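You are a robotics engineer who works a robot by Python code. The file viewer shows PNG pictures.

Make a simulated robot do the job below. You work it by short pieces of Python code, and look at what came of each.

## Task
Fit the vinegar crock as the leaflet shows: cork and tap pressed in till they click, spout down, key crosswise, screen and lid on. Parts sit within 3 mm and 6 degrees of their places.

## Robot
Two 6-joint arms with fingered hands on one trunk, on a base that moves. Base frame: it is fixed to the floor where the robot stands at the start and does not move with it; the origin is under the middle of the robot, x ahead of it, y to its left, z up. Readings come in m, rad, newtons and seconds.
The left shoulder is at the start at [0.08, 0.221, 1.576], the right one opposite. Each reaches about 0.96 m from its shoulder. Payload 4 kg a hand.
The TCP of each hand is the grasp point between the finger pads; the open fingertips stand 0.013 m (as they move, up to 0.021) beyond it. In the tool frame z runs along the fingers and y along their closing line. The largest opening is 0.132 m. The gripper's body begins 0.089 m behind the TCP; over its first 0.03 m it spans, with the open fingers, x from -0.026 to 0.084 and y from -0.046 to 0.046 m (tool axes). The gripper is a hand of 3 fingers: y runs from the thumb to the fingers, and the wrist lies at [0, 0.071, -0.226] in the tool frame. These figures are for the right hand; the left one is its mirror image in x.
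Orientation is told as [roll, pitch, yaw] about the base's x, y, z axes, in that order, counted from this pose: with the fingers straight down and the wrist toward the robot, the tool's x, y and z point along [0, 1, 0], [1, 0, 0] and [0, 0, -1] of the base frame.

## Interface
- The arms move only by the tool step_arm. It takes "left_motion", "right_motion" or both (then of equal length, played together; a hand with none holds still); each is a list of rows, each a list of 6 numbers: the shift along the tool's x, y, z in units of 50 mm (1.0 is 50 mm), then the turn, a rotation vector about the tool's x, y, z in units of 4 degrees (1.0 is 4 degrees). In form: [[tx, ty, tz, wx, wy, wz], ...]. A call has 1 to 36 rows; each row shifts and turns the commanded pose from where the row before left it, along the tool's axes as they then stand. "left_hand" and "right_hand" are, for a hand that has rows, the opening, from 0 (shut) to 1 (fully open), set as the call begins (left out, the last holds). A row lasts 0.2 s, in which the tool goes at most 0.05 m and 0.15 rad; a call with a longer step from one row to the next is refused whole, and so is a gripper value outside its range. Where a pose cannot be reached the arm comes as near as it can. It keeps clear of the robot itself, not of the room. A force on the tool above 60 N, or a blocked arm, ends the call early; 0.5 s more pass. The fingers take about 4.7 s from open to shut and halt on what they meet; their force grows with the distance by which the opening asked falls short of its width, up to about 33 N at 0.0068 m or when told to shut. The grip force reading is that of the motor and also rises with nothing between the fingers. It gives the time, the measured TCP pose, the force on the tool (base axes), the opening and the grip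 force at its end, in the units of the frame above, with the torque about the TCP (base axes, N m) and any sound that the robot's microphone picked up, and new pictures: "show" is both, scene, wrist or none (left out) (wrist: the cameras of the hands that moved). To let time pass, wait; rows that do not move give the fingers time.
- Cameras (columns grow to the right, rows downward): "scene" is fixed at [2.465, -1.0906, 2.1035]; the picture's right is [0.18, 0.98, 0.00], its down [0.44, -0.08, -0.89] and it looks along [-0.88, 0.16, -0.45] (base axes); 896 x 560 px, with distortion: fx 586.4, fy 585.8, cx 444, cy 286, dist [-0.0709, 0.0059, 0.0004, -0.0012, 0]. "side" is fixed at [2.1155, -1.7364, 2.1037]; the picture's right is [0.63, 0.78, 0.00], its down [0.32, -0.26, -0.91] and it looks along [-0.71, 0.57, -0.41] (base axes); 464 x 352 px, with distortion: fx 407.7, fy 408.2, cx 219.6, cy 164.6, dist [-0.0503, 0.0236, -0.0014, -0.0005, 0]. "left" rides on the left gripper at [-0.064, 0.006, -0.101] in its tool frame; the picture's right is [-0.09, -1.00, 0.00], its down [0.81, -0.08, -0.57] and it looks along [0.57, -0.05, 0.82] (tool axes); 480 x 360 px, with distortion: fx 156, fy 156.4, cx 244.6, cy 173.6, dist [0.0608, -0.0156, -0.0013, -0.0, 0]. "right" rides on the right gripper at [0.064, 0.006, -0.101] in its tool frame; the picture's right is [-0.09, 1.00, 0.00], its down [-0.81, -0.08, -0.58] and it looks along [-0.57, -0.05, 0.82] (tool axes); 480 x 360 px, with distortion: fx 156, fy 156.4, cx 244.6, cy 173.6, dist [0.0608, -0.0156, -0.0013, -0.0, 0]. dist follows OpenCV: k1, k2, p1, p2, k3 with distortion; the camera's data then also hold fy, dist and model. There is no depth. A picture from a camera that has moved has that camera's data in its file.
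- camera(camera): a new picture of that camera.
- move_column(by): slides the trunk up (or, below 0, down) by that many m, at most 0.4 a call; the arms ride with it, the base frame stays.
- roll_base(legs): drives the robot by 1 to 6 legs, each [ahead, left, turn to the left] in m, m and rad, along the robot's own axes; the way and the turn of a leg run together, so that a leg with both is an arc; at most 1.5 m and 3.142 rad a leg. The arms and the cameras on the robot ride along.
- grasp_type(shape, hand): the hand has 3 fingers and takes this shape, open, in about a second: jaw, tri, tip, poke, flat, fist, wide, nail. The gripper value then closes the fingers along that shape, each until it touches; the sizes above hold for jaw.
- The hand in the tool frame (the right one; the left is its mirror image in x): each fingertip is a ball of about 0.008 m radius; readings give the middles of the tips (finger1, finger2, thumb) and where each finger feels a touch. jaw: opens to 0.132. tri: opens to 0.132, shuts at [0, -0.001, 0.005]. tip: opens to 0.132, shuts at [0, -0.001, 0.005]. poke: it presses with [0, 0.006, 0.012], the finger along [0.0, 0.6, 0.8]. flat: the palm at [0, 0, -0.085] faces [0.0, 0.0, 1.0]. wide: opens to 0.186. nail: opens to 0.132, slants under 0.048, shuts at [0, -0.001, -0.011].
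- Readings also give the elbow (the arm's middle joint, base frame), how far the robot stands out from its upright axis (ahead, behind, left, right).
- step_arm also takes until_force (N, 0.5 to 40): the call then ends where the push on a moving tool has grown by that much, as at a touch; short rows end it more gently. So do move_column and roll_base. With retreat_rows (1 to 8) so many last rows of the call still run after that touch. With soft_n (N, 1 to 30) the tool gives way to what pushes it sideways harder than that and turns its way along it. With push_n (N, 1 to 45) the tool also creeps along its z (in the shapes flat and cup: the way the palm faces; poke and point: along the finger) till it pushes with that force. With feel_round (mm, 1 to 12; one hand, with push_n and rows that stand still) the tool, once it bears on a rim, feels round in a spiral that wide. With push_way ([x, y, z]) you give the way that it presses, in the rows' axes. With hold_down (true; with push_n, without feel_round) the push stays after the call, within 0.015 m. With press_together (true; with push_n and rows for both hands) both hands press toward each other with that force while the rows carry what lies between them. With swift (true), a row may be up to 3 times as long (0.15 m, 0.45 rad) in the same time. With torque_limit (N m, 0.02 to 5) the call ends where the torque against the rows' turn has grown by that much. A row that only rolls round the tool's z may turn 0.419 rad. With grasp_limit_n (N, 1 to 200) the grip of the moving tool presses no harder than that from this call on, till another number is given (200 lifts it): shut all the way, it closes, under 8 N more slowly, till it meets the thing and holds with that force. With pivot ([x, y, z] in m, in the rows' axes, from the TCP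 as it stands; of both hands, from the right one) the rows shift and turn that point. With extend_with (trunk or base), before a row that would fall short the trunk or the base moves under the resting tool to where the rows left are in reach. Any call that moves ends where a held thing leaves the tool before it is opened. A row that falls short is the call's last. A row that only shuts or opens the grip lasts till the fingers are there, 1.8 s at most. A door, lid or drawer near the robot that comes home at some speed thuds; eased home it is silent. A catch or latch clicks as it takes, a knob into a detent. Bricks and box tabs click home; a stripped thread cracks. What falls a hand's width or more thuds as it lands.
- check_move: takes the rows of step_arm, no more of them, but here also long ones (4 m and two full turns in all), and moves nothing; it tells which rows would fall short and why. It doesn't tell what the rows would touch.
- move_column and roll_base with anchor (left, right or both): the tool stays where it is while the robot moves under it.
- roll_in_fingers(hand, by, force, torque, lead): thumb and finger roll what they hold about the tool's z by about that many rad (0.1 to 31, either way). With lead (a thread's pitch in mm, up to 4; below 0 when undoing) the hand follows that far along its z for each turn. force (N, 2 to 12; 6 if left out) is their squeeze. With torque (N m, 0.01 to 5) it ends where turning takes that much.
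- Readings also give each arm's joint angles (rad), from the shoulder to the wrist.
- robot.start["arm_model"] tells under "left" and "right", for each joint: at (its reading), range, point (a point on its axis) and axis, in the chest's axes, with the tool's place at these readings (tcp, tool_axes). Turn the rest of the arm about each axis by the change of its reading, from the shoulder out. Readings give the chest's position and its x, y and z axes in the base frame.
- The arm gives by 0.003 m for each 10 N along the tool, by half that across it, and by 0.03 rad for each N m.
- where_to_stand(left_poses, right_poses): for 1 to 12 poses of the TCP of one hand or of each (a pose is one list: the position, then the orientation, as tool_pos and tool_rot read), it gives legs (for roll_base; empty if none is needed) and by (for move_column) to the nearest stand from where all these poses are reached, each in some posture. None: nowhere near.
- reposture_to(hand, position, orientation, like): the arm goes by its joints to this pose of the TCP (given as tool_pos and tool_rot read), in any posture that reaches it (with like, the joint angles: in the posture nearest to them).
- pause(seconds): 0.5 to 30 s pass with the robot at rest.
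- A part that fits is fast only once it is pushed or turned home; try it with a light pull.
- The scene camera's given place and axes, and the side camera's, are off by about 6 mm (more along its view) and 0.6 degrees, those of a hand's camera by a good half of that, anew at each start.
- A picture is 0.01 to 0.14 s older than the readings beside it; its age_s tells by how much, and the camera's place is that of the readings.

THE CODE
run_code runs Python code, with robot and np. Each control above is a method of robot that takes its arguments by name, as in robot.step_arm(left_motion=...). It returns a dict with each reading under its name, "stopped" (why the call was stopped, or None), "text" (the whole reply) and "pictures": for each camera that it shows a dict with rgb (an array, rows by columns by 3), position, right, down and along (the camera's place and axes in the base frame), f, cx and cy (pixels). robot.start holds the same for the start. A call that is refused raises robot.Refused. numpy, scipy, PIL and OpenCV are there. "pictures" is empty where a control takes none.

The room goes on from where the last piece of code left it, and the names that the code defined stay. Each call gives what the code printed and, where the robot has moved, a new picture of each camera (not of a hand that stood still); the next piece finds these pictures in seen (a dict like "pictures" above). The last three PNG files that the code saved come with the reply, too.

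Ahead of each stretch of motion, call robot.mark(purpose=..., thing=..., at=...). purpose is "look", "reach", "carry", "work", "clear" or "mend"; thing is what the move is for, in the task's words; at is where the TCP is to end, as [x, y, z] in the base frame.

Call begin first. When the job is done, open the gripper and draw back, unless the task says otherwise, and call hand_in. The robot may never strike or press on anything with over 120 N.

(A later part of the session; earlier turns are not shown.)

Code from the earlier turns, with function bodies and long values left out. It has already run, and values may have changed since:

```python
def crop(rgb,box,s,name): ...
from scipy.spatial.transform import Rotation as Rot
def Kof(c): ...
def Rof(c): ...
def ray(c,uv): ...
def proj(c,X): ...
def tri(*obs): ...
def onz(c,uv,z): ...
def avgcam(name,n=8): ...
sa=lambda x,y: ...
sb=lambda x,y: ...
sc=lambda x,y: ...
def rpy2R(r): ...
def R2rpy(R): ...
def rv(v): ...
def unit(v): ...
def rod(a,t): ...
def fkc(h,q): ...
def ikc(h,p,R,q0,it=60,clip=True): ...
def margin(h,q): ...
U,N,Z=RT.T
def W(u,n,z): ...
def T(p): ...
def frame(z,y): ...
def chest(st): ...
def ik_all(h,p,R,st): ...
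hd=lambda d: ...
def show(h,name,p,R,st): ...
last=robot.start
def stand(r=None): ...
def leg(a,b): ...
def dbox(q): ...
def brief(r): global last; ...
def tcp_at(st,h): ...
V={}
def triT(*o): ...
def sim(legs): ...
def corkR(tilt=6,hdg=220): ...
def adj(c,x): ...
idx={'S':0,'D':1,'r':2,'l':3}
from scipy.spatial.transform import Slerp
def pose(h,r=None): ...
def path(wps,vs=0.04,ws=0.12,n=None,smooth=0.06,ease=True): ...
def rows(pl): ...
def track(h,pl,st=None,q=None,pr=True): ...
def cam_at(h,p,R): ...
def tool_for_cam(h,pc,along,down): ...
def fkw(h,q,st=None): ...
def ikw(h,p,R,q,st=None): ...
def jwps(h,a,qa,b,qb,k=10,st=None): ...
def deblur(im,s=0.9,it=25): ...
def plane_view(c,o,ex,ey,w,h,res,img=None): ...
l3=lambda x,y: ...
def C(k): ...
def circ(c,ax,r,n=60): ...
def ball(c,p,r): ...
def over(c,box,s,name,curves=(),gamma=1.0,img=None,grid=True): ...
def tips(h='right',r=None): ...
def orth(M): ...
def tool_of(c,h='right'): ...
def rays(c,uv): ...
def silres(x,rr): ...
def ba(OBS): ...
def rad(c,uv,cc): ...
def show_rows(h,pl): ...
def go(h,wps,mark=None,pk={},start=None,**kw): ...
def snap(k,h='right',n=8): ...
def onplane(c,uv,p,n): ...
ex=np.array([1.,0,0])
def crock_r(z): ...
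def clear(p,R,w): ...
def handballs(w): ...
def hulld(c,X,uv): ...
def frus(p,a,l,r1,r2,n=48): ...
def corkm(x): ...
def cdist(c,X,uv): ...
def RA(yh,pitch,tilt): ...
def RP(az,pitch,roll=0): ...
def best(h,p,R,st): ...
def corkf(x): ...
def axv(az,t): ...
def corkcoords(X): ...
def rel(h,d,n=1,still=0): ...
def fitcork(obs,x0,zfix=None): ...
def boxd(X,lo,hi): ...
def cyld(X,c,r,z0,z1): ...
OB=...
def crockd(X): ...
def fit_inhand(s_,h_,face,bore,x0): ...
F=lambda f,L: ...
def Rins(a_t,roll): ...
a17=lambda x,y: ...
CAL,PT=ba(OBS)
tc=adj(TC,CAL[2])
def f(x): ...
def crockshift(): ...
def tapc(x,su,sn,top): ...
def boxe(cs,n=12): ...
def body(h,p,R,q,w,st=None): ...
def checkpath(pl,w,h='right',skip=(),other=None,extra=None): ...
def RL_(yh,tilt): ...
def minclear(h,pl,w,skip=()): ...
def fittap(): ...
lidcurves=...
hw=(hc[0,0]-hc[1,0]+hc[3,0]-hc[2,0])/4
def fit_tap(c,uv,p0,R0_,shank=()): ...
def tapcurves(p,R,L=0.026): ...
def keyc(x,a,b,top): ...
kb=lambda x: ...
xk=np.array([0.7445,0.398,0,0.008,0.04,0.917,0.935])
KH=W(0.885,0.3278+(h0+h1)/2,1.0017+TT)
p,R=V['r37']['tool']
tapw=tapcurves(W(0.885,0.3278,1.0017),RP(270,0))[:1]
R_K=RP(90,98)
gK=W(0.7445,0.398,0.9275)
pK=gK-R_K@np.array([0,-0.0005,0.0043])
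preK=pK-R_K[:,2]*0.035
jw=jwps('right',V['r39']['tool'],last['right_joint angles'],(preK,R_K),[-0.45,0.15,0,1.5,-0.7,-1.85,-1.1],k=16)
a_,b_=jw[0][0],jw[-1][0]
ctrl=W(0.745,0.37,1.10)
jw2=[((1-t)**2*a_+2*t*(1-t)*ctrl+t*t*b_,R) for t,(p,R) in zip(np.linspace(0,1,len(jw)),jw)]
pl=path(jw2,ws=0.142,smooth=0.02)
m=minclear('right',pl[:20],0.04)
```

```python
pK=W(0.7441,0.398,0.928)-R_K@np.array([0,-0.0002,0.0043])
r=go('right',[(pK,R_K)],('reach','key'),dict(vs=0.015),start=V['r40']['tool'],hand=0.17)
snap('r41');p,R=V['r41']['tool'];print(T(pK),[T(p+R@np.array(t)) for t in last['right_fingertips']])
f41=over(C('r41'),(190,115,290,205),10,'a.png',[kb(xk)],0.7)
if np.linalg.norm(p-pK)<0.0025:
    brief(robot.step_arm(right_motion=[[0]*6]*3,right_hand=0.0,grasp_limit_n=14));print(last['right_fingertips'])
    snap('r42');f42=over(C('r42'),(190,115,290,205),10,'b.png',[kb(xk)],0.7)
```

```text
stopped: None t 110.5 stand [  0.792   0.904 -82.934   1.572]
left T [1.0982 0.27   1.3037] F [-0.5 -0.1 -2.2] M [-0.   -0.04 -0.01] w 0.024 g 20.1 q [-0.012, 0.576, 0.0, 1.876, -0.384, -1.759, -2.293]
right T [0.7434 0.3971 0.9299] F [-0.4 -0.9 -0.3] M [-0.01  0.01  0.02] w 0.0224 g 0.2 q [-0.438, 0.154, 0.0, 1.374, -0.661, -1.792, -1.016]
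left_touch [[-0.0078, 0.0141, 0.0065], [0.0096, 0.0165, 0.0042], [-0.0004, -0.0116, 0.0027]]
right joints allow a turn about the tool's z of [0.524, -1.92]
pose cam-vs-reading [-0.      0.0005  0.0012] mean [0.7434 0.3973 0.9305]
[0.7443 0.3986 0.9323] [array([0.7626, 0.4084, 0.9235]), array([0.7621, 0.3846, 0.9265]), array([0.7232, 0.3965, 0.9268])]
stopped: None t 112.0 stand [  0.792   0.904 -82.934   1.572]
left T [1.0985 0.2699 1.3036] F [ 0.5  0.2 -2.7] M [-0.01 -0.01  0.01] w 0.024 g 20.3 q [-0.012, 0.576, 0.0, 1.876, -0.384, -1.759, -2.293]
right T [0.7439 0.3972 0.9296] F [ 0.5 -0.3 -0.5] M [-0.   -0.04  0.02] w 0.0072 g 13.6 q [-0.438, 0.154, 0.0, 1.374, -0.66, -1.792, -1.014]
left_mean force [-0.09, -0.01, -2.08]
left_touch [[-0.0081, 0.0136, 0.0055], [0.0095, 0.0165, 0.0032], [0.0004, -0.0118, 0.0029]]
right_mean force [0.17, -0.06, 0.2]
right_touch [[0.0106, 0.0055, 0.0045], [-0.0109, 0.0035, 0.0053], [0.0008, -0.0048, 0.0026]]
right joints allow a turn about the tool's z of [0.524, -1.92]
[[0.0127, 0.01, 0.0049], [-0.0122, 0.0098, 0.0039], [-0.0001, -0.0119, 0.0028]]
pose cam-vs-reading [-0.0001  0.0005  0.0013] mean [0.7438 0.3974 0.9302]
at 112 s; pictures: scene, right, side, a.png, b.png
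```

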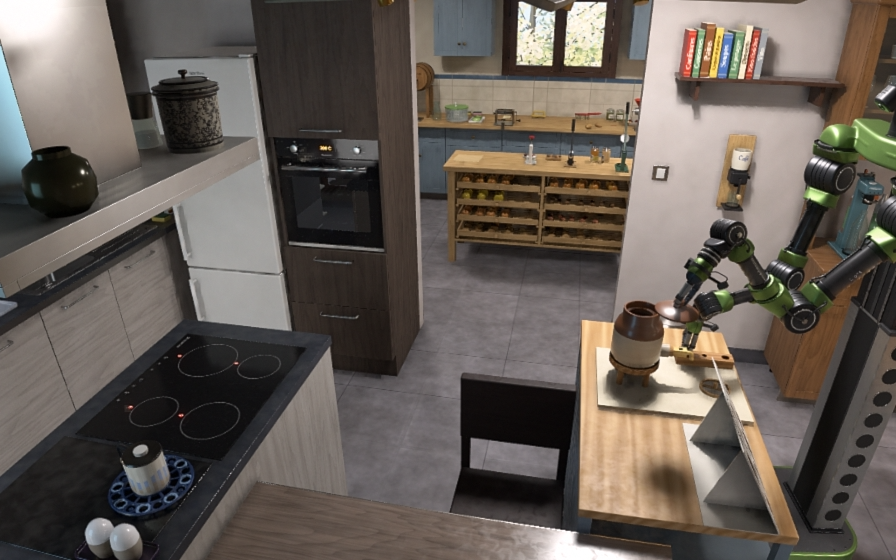

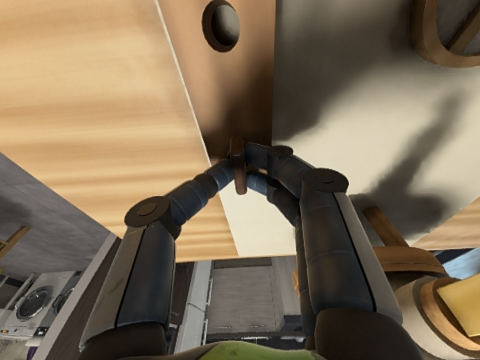

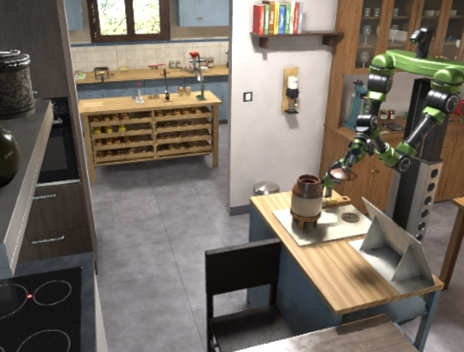

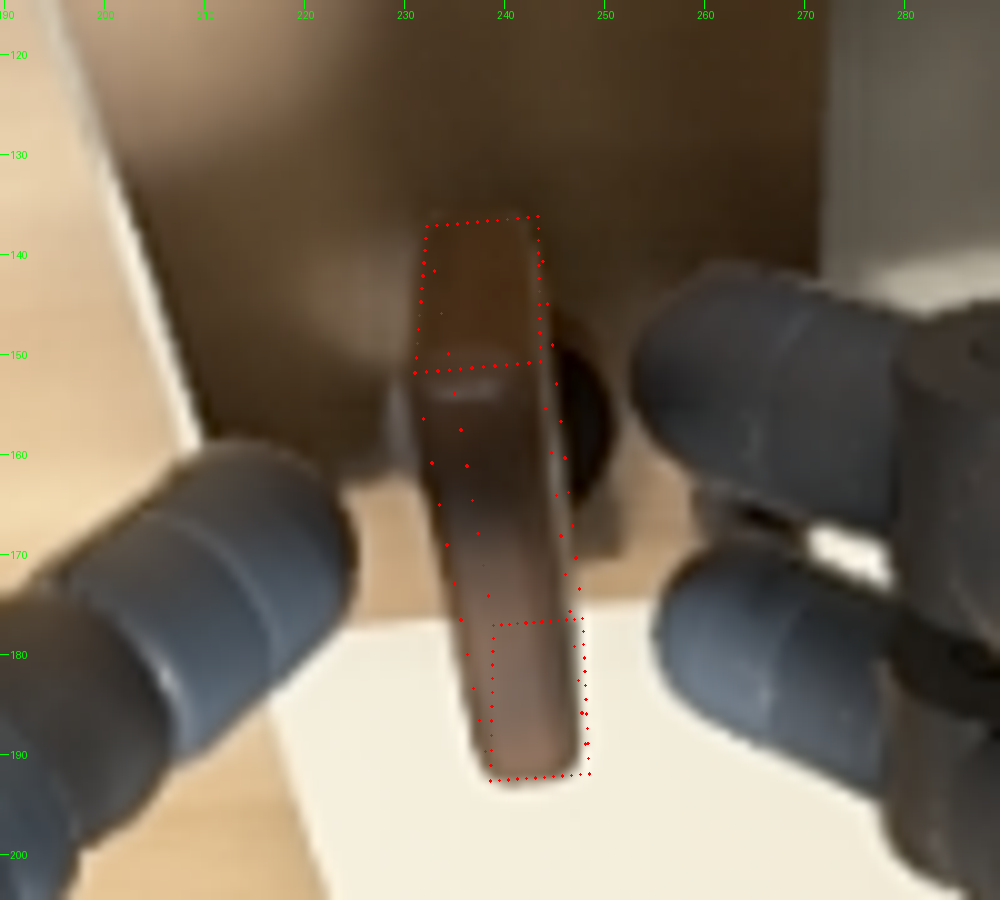

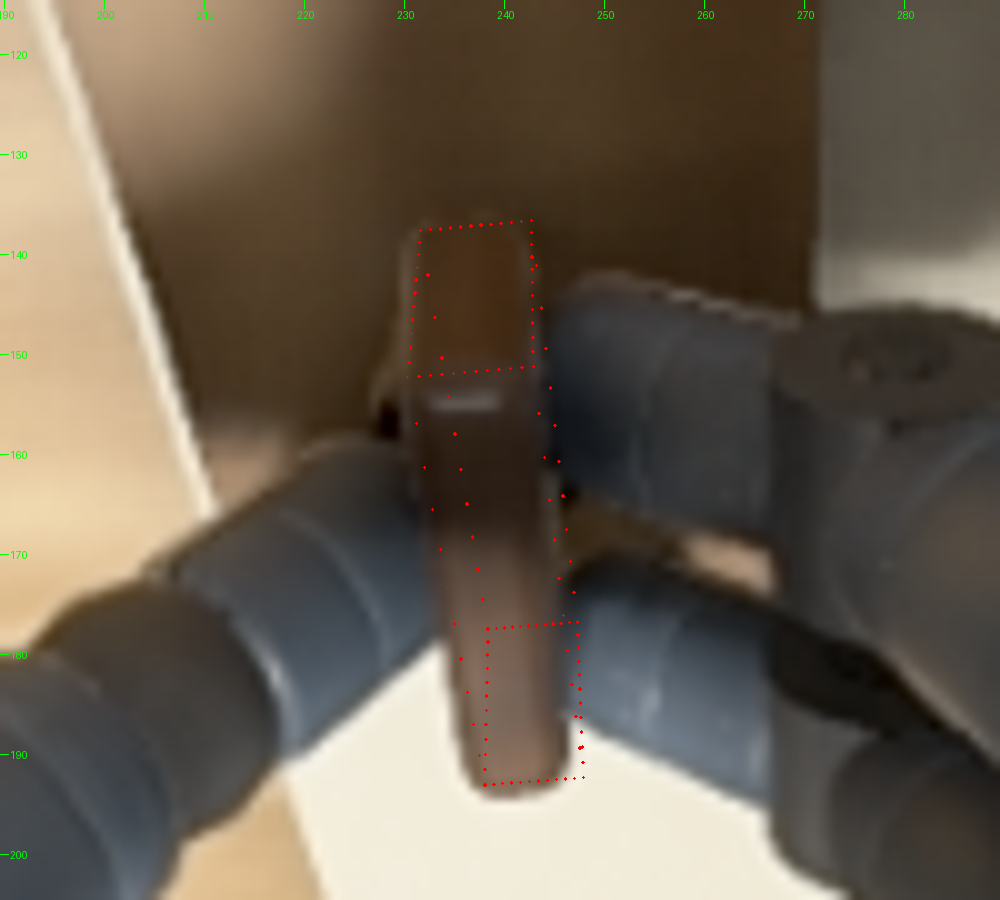

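```python
p0,R_=V['r42']['tool'];kp_t=R_.T@(W(0.7441,0.398,0.917)-p0);kR_t=R_.T@RP(90.7,90)
R_M=RP(180,90)@kR_t.T;preM=KH+0.05*Z-R_M@kp_t;Rm=Slerp([0,1],Rot.from_matrix([R_,R_M]))
OB.pop('key')
pl1=path([(p0,R_),(p0+0.046*Z,R_)],n=3,ease=False);pl1[1]=(p0+0.01*Z,R_);pl1[2]=(p0+0.027*Z,R_)
pl2=path([(p0+0.046*Z,R_),(p0+W(0.025,-0.005,0.095),Rm(0.3).as_matrix()),(preM+W(-0.055,0.02,0.002),Rm(0.7).as_matrix()),(preM,R_M)],vs=0.025,ws=0.135,smooth=0.08)
pl=pl1+pl2[1:]
checkpath(pl,0.008,other=('left',[pose('left')],0.024),extra=[np.r_[kp_t+kR_t[:,2]*0.035,0.006]])
print(robot.check_move(right_motion=rows(pl))['text'])
```

```text
0 [0.744 0.397 0.93 ] [-0.43  0.17  0.    1.35 -0.66 -1.78 -1.02] e0.000 [(-0.006, 'rack'), (0.0, 'mat')] arms 0.212
1 [0.744 0.397 0.94 ] [-0.43  0.16  0.    1.38 -0.66 -1.81 -1.03] e0.000 [(-0.006, 'rack'), (0.01, 'mat')] arms 0.208
2 [0.744 0.397 0.957] [-0.43  0.16  0.    1.44 -0.67 -1.85 -1.07] e0.000 [(-0.006, 'rack'), (0.027, 'mat')] arms 0.203
3 [0.744 0.397 0.976] [-0.43  0.16  0.    1.5  -0.68 -1.89 -1.1 ] e0.000 [(0.011, 'rack'), (0.046, 'mat')] arms 0.195
4 [0.747 0.397 0.982] [-0.44  0.15  0.    1.52 -0.69 -1.87 -1.16] e0.000 [(0.017, 'rack'), (0.052, 'mat')] arms 0.190
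5 [0.754 0.395 0.996] [-0.45  0.14  0.    1.58 -0.71 -1.83 -1.28] e0.000 [(0.031, 'rack'), (0.066, 'mat')] arms 0.181
6 [0.761 0.394 1.01 ] [-0.46  0.13  0.    1.63 -0.72 -1.78 -1.4 ] e0.000 [(0.044, 'rack'), (0.072, 'tap')] arms 0.172
7 [0.77  0.392 1.023] [-0.47  0.12  0.    1.68 -0.72 -1.74 -1.52] e0.000 [(0.058, 'rack'), (0.072, 'tap')] arms 0.164
8 [0.781 0.389 1.035] [-0.48  0.12  0.    1.71 -0.7  -1.68 -1.63] e0.000 [(0.068, 'tap'), (0.07, 'rack')] arms 0.156
9 [0.793 0.385 1.046] [-0.49  0.13  0.    1.73 -0.68 -1.63 -1.74] e0.000 [(0.06, 'tap'), (0.078, 'cork')] arms 0.149
10 [0.806 0.381 1.057] [-0.5   0.14  0.    1.75 -0.65 -1.58 -1.86] e0.000 [(0.055, 'tap'), (0.073, 'cork')] arms 0.143
11 [0.819 0.376 1.068] [-0.5   0.16  0.    1.76 -0.6  -1.54 -1.97] e0.000 [(0.047, 'tap'), (0.063, 'cork')] arms 0.138
12 [0.833 0.372 1.075] [-0.5   0.18  0.    1.76 -0.55 -1.48 -2.08] e0.000 [(0.035, 'tap'), (0.053, 'cork')] arms 0.134
13 [0.848 0.367 1.077] [-0.5   0.2   0.    1.74 -0.49 -1.42 -2.18] e0.000 [(0.023, 'tap'), (0.041, 'cork')] arms 0.132
14 [0.863 0.361 1.077] [-0.51  0.22  0.    1.71 -0.42 -1.36 -2.29] e0.000 [(0.012, 'tap'), (0.031, 'cork')] arms 0.129
15 [0.879 0.355 1.077] [-0.5   0.24  0.    1.68 -0.35 -1.31 -2.41] e0.000 [(0.009, 'tap'), (0.023, 'cork')] arms 0.127
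16 [0.886 0.353 1.077] [-0.5   0.26  0.    1.66 -0.32 -1.28 -2.46] e0.000 [(0.008, 'tap'), (0.02, 'cork')] arms 0.126
every row is in reach
right fingertips at the last pose, as now bent (base frame): [[0.948, 0.006, 1.07], [0.97, -0.003, 1.073], [0.95, -0.018, 1.073]]
at 112 s; pictures: scene, side
```

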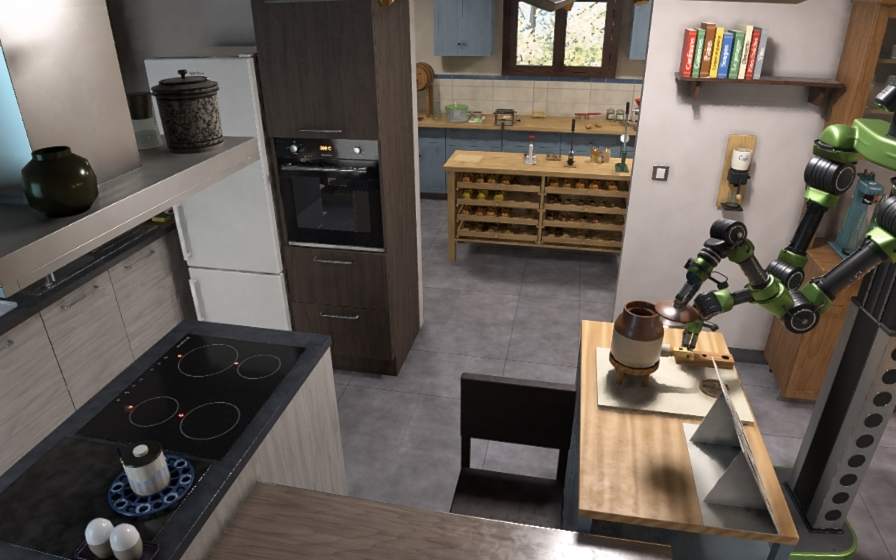

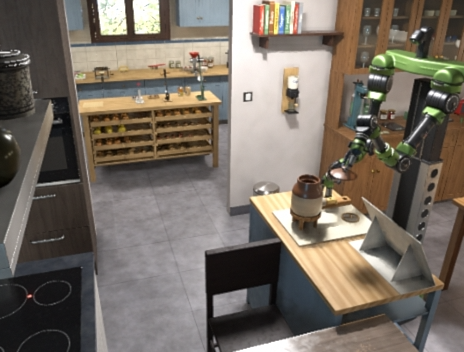

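```python
robot.mark(purpose='carry',thing='key',at=(KH-R_M@kp_t).tolist())
brief(robot.step_arm(right_motion=rows(pl)))
snap('r43');snap('l43','left');p,R=V['r43']['tool'];print(T(preM),'wing bottom',T(p+R@kp_t),np.degrees(Rot.from_matrix(RP(180,90).T@R@kR_t).as_rotvec()))
def keycurves(p,R,L=0.03): return [boxe([p+R@[a*0.02,b*0.004,-c_*0.018] for a in(-1,1) for b in(-1,1) for c_ in (0,1)]),circ(p+R[:,2]*L,R[:,2],0.006)]
holec=[np.vstack([np.linspace(KH+W(*a,0),KH+W(*b,0),8) for a,b in zip(hw*np.array([(1,1),(1,-1),(-1,-1),(-1,1)]),hw*np.array([(1,-1),(-1,-1),(-1,1),(1,1)]))])]
f43=over(C('r43'),(195,100,285,200),10,'b.png',keycurves(p+R@kp_t,R@kR_t)+holec+tapw,0.6)
fl43=over(V['l43'],(85,15,175,115),10,'a.png',keycurves(p+R@kp_t,R@kR_t)+holec,0.7)
```

```text
stopped: None t 115.8 stand [  0.792   0.904 -82.934   1.572]
left T [1.0984 0.27   1.3036] F [-0.1 -0.  -1.4] M [-0.01 -0.01  0.  ] w 0.0241 g 19.6 q [-0.012, 0.576, 0.0, 1.876, -0.384, -1.759, -2.295]
right T [0.8874 0.3522 1.0764] F [ 0.4 -0.3 -0.1] M [ 0.02 -0.04  0.  ] w 0.0067 g 13.8 q [-0.513, 0.244, 0.0, 1.682, -0.326, -1.293, -2.454]
left_touch [[-0.0082, 0.0145, 0.006], [0.0093, 0.0157, 0.0042], [0.0, -0.0127, 0.0031]]
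right_touch [[0.0124, 0.0027, 0.0042], [-0.0114, 0.0039, 0.0036], [-0.0001, -0.0045, 0.0037]]
right joints allow a turn about the tool's z of [1.222, -0.349]
pose cam-vs-reading [-0.0009  0.0028  0.0008] mean [0.887  0.3536 1.0768]
pose cam-vs-reading [-0.0003 -0.0004  0.0004] mean [1.0983 0.2698 1.3038]
[0.8856 0.353  1.0767] wing bottom [0.8864 0.3538 1.0635] [0.0256 0.1079 0.0423]
at 116 s; pictures: scene, right, side, b.png, a.png
```

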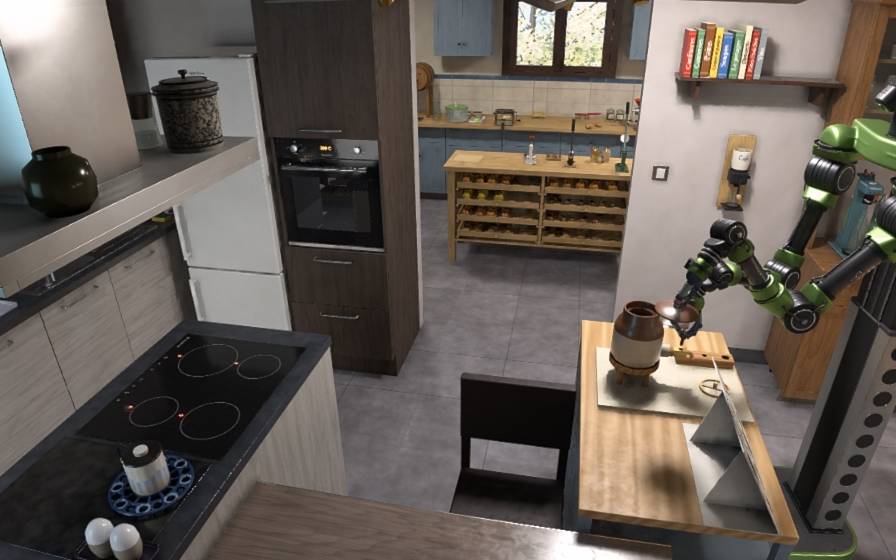

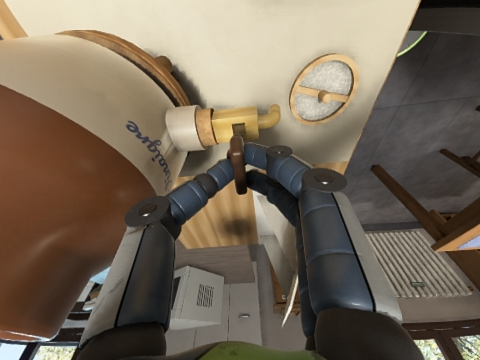

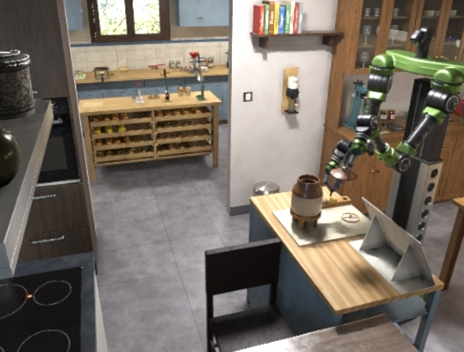

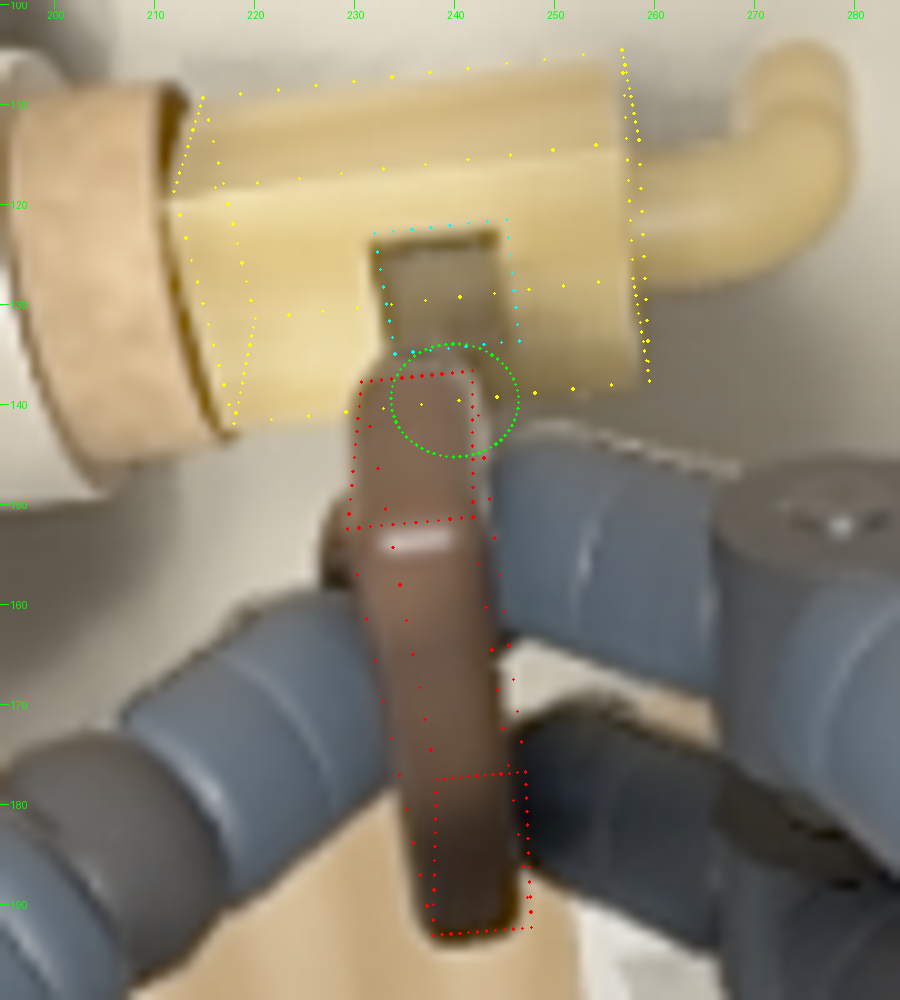

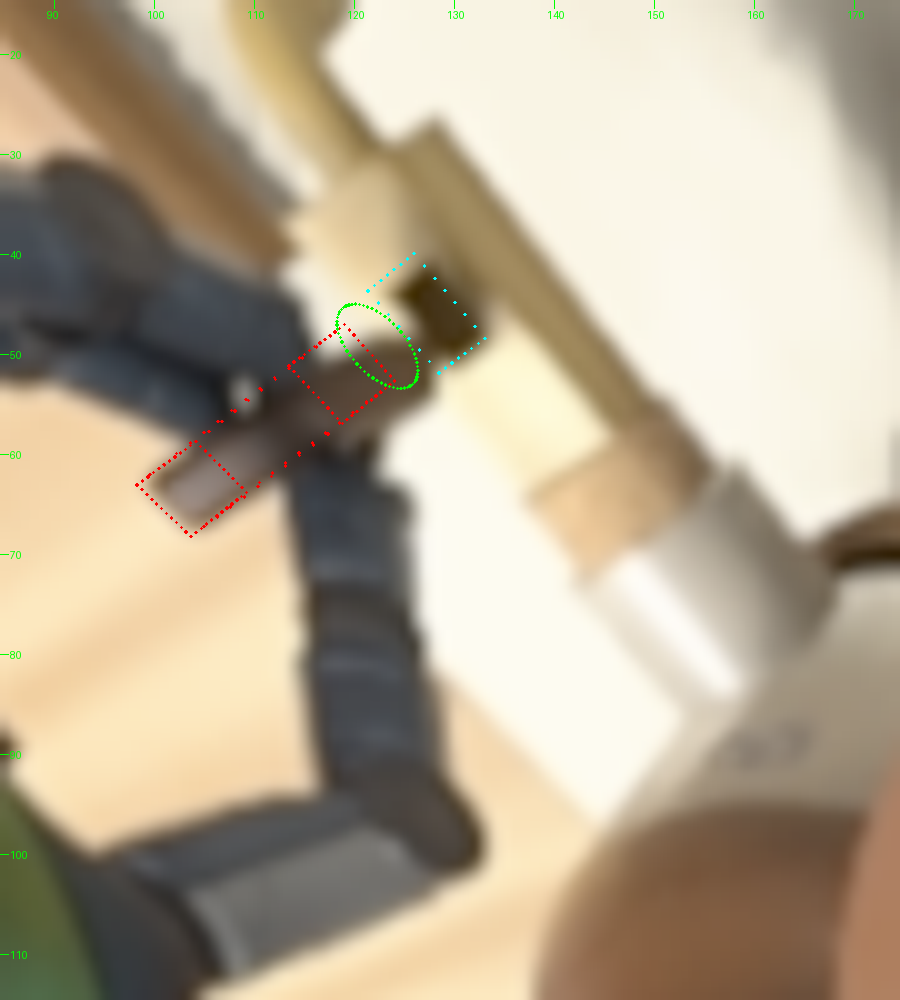

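```python
snap('r43',n=16);c=C('r43')
f43=over(c,(220,116,256,166),20,'b.png',[],0.8)
s43=avgcam('scene',12);over(adj(s43,CAL[0]),(660,320,715,370),18,'c.png',[],0.8)
fl43=over(V['l43'],(95,30,145,75),20,'a.png',[],0.7,img=deblur(V['l43']['rgb'],0.9,12))
for L in (0.003,0.024,0.028,0.032): print(L,proj(c,p+R@(kp_t+kR_t[:,2]*L)),156/np.linalg.norm(p+R@(kp_t+kR_t[:,2]*L)-c['position'])/1000)
```

```text
pose cam-vs-reading [-0.0009  0.0028  0.0008] mean [0.887  0.3536 1.0768]
0.003 [[239.8263 157.1118]] 1.213221988600146
0.024 [[239.9899 143.2045]] 1.0690092458485363
0.028 [[240.0168 140.8795]] 1.0445963969652923
0.032 [[240.0425 138.6434]] 1.0210825129760743
at 116 s; pictures: b.png, c.png, a.png
```

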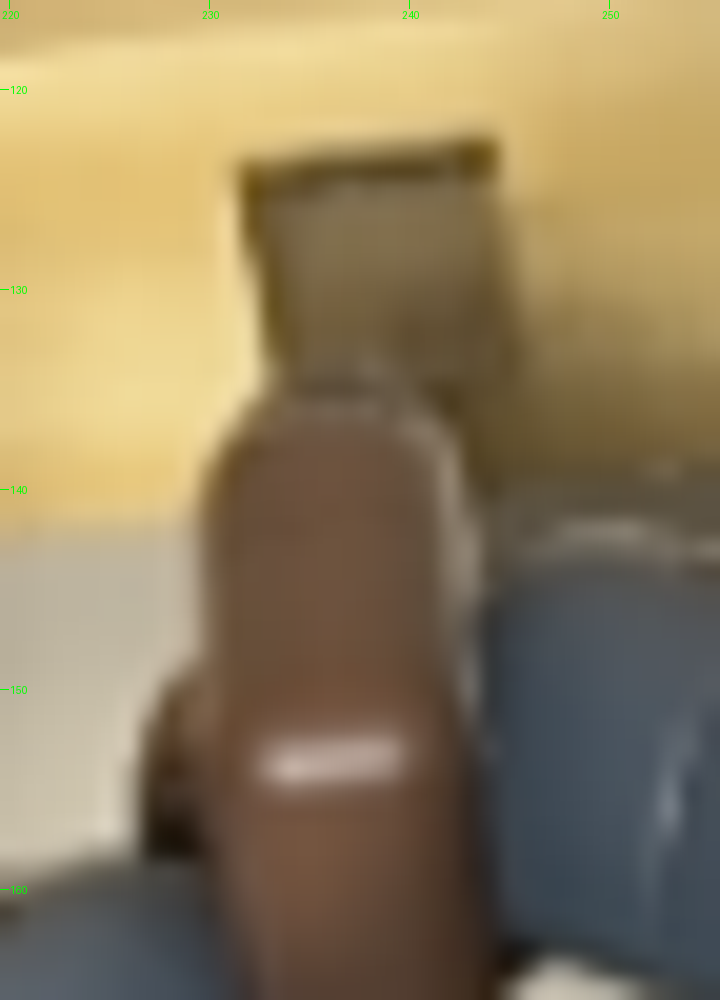

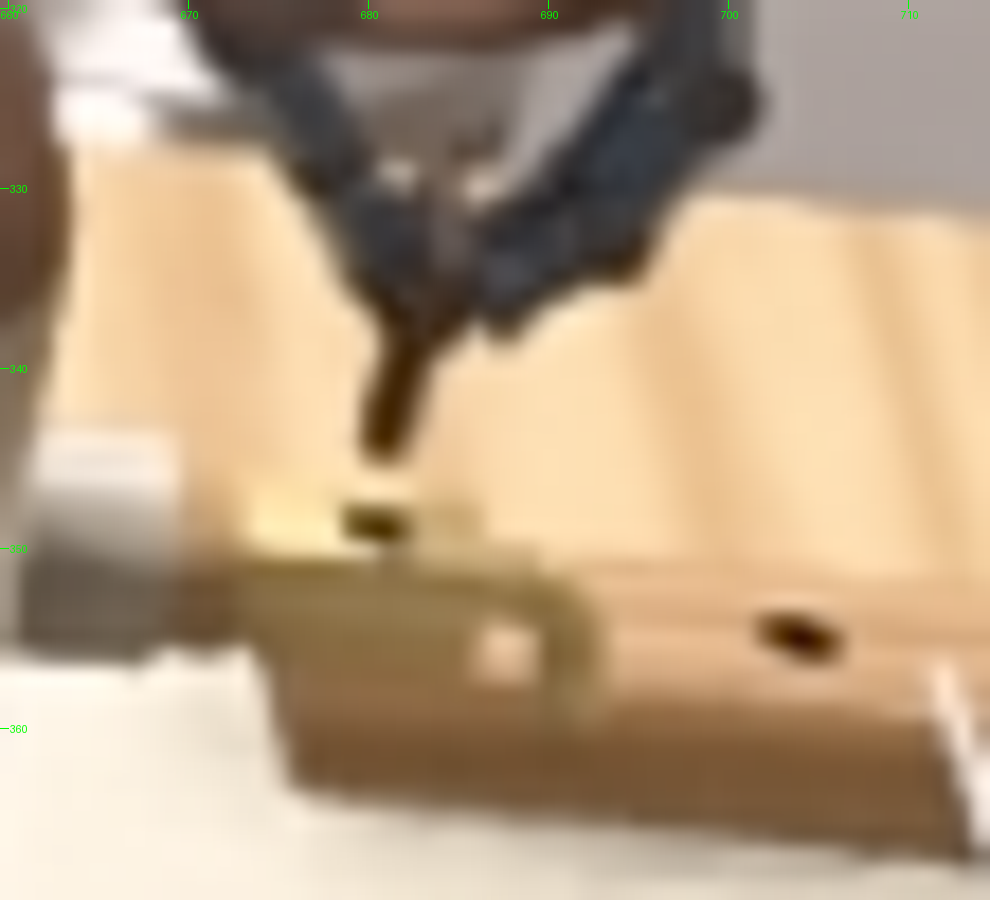

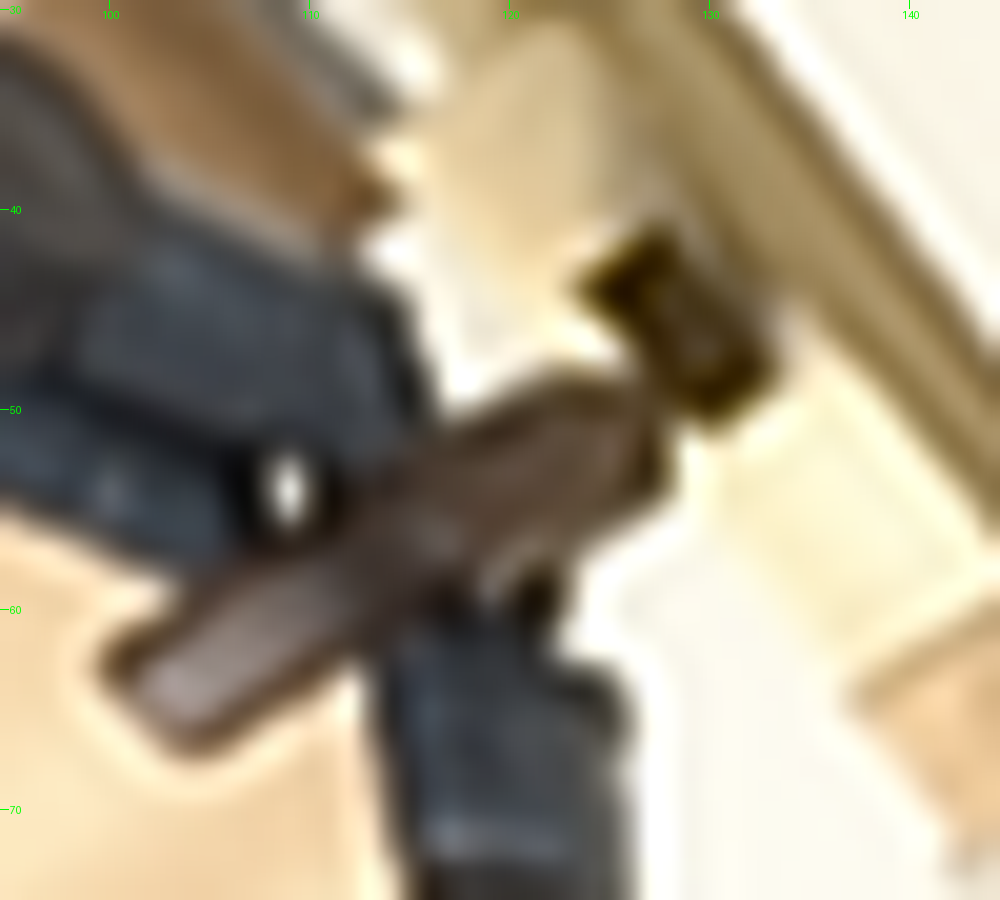

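```python
import inspect
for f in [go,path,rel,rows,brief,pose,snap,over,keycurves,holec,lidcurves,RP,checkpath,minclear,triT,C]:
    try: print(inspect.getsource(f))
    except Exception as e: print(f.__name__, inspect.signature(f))
p,R=pose('right'); print(T(p),R)
print(kp_t,kR_t)
print(last['text'])
```

```text
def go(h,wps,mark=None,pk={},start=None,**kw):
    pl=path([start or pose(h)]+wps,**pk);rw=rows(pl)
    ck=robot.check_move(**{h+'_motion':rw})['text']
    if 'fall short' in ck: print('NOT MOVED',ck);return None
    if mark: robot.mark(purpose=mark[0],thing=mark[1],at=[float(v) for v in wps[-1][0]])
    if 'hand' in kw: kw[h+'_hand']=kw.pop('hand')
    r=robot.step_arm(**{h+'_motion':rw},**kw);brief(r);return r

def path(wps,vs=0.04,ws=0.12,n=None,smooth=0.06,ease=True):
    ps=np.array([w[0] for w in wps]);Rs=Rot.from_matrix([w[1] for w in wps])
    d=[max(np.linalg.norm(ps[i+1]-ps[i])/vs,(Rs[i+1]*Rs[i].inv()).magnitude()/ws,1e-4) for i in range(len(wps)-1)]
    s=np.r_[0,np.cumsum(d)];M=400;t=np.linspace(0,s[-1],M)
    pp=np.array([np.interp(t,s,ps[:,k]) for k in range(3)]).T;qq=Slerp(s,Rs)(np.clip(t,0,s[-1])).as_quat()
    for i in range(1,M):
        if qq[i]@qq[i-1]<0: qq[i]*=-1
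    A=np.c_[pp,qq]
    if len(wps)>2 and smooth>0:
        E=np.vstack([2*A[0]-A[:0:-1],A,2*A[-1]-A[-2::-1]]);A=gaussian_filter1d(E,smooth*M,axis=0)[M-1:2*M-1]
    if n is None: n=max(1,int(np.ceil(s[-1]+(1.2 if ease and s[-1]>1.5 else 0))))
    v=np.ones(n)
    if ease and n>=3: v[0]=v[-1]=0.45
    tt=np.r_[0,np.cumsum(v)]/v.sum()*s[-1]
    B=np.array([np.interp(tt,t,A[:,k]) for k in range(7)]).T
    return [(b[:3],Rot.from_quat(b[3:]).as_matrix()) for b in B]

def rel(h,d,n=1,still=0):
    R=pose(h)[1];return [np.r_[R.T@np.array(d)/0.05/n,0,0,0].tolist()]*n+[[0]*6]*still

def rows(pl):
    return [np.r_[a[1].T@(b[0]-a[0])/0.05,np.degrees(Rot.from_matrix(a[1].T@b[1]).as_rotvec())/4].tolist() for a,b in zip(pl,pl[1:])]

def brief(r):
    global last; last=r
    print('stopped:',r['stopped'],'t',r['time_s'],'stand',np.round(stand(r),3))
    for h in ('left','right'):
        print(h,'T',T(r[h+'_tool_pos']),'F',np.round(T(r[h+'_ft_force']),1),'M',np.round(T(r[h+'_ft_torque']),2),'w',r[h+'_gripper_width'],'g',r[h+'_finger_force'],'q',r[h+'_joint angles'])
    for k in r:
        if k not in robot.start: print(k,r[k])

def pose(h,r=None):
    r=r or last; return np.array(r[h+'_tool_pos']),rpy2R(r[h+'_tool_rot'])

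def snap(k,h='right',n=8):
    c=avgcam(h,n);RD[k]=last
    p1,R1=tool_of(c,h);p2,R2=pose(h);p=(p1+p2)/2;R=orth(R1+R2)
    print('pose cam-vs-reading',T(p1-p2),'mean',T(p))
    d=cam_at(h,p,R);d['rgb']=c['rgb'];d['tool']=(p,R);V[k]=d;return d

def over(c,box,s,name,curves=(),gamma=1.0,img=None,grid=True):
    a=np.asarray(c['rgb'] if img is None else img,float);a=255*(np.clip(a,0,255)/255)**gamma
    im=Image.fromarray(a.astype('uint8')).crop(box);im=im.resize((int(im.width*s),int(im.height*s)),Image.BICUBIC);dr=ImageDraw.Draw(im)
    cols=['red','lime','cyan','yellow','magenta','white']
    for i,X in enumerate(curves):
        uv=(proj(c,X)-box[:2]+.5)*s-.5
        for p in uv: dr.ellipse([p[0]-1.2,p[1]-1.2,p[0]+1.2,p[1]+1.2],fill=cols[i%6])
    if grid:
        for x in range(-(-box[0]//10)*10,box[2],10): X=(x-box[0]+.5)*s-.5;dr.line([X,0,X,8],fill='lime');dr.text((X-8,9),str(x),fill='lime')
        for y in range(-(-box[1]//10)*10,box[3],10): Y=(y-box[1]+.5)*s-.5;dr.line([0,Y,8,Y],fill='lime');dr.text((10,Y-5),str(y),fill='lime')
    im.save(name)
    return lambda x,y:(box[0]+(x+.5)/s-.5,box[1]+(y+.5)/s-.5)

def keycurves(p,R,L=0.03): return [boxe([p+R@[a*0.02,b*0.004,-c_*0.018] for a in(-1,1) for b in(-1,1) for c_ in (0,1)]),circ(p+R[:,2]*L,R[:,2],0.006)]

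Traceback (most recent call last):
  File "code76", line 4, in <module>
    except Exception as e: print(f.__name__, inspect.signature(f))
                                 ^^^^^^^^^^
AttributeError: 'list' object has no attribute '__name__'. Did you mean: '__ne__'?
at 116 s; pictures: none, as the robot has not moved
```

```python
p,R=pose('right'); print(T(p),R)
print(kp_t,kR_t)
print(last['text'])
print(V.keys())
p43,R43=V['r43']['tool']
kp=p43+R43@kp_t;kR=R43@kR_t
print(T(kp),[T(kR[:,i]) for i in range(3)])
c=C('r43');uv=proj(c,np.array([kp]))[0];print(uv)
f=over(c,(int(uv[0])-50,int(uv[1])-60,int(uv[0])+50,int(uv[1])+40),9,'a.png',[],0.8)
f=over(c,(int(uv[0])-50,int(uv[1])-60,int(uv[0])+50,int(uv[1])+40),9,'b.png',keycurves(kp,kR)+holec,0.8)
```

```text
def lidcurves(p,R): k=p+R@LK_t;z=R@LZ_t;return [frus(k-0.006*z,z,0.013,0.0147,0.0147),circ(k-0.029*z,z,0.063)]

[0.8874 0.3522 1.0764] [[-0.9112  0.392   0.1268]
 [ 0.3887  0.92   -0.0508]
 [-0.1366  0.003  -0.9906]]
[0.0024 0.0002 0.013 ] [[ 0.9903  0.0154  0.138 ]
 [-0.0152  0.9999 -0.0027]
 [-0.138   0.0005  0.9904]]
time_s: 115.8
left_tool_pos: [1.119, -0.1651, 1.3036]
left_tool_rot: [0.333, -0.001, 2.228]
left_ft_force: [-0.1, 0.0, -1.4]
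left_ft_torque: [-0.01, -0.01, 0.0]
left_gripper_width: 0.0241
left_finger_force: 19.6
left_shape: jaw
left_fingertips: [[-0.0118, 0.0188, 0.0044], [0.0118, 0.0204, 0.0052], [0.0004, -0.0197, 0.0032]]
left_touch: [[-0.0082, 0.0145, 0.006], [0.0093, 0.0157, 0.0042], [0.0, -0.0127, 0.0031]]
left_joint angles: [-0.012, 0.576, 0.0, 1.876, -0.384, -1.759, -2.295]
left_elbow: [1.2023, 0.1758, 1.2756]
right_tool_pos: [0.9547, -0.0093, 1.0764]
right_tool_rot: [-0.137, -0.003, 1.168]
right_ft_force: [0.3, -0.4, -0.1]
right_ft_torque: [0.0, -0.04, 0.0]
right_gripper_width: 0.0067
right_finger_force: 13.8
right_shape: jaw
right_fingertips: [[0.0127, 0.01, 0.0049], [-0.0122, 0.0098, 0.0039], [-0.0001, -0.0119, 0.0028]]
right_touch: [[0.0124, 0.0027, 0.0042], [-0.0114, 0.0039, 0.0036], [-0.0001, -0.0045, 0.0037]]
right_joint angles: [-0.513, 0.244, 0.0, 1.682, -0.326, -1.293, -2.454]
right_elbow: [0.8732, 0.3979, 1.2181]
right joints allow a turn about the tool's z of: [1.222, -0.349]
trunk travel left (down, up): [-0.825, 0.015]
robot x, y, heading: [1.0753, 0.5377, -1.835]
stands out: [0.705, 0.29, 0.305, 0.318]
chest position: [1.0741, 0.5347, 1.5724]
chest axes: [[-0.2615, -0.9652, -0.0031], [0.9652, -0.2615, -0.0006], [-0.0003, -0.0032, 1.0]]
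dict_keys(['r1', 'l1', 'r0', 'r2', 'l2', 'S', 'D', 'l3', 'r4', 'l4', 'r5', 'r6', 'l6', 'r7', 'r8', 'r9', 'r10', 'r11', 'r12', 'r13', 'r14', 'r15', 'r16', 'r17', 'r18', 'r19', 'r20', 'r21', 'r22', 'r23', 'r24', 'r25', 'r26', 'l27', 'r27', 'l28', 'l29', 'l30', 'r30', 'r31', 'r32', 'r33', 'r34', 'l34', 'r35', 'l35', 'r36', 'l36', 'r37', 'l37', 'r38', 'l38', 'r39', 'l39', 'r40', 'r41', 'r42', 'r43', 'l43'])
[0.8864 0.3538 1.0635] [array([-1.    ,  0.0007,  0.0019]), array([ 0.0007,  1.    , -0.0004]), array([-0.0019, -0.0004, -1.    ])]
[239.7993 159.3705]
at 116 s; pictures: a.png, b.png
```

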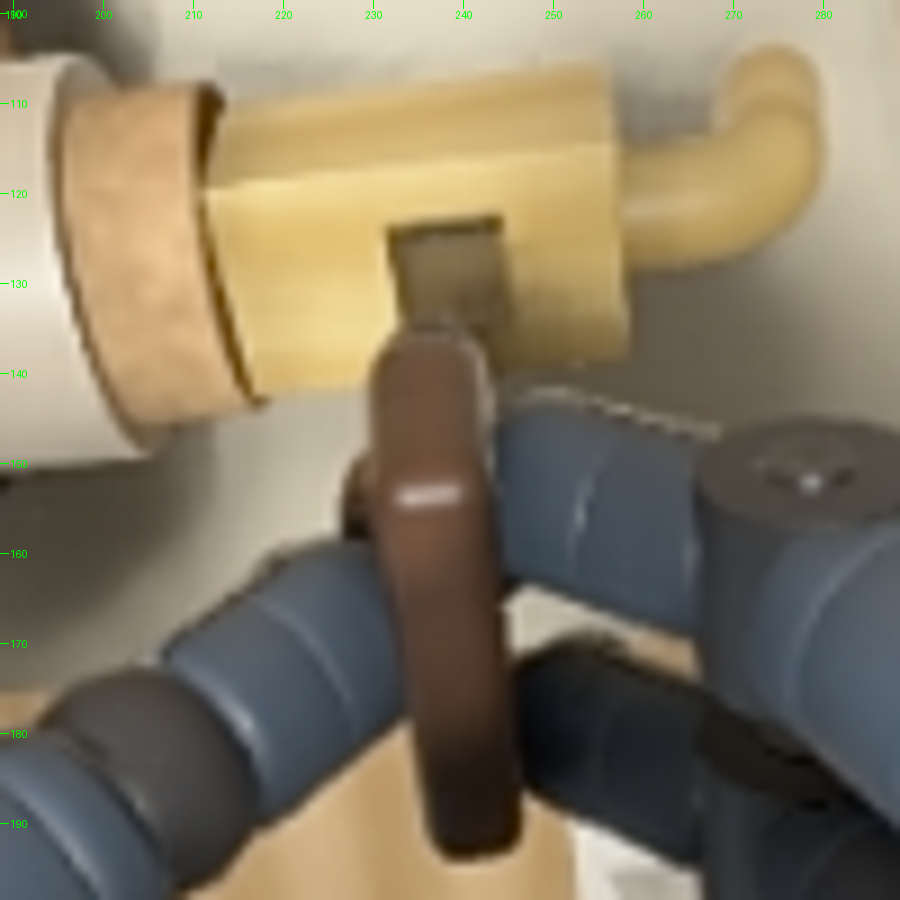

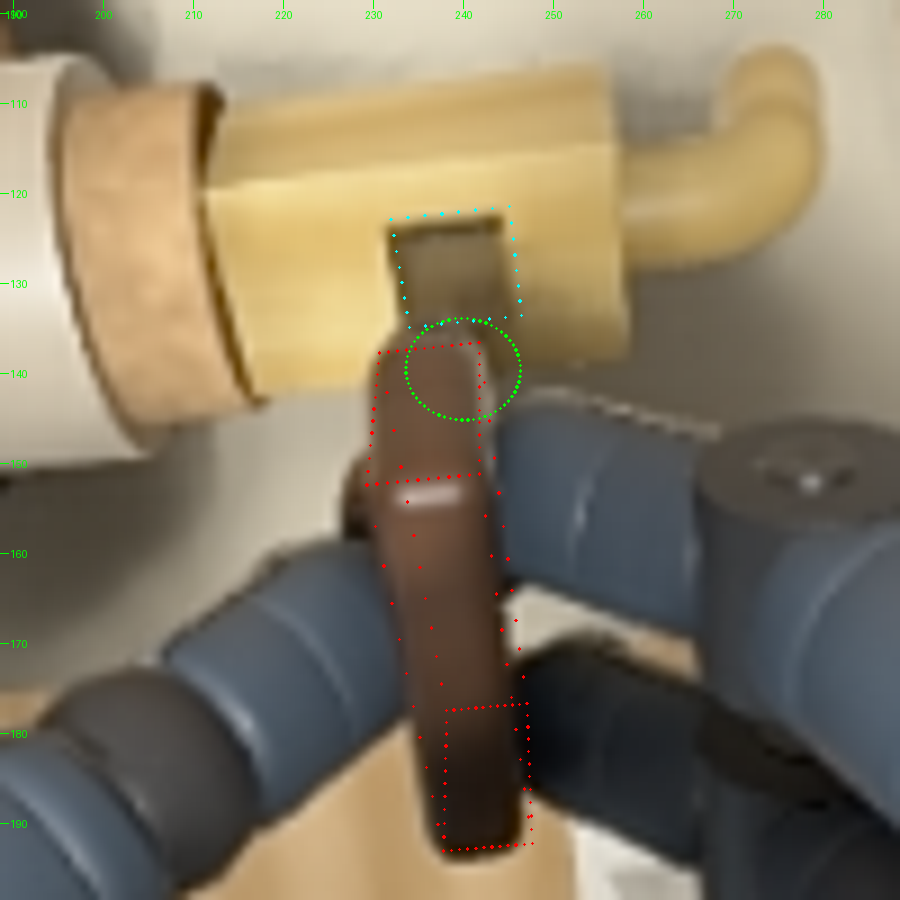

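```python
S=adj(avgcam('scene',16),CAL[idx['S']]);D=adj(avgcam('side',16),CAL[idx['D']])
uv=proj(S,np.array([kp]))[0];print(uv)
f=over(S,(int(uv[0])-25,int(uv[1])-20,int(uv[0])+25,int(uv[1])+30),18,'a.png',[],0.8)
f=over(S,(int(uv[0])-25,int(uv[1])-20,int(uv[0])+25,int(uv[1])+30),18,'b.png',keycurves(kp,kR)+holec,0.8)
c=V['l43'];uv=proj(c,np.array([kp]))[0];print(uv)
f=over(c,(0,0,480,360),2,'c.png',keycurves(kp,kR)+holec,0.8,grid=False)
```

```text
[683.4044 336.5733]
[113.9445  55.7239]
at 116 s; pictures: a.png, b.png, c.png
```

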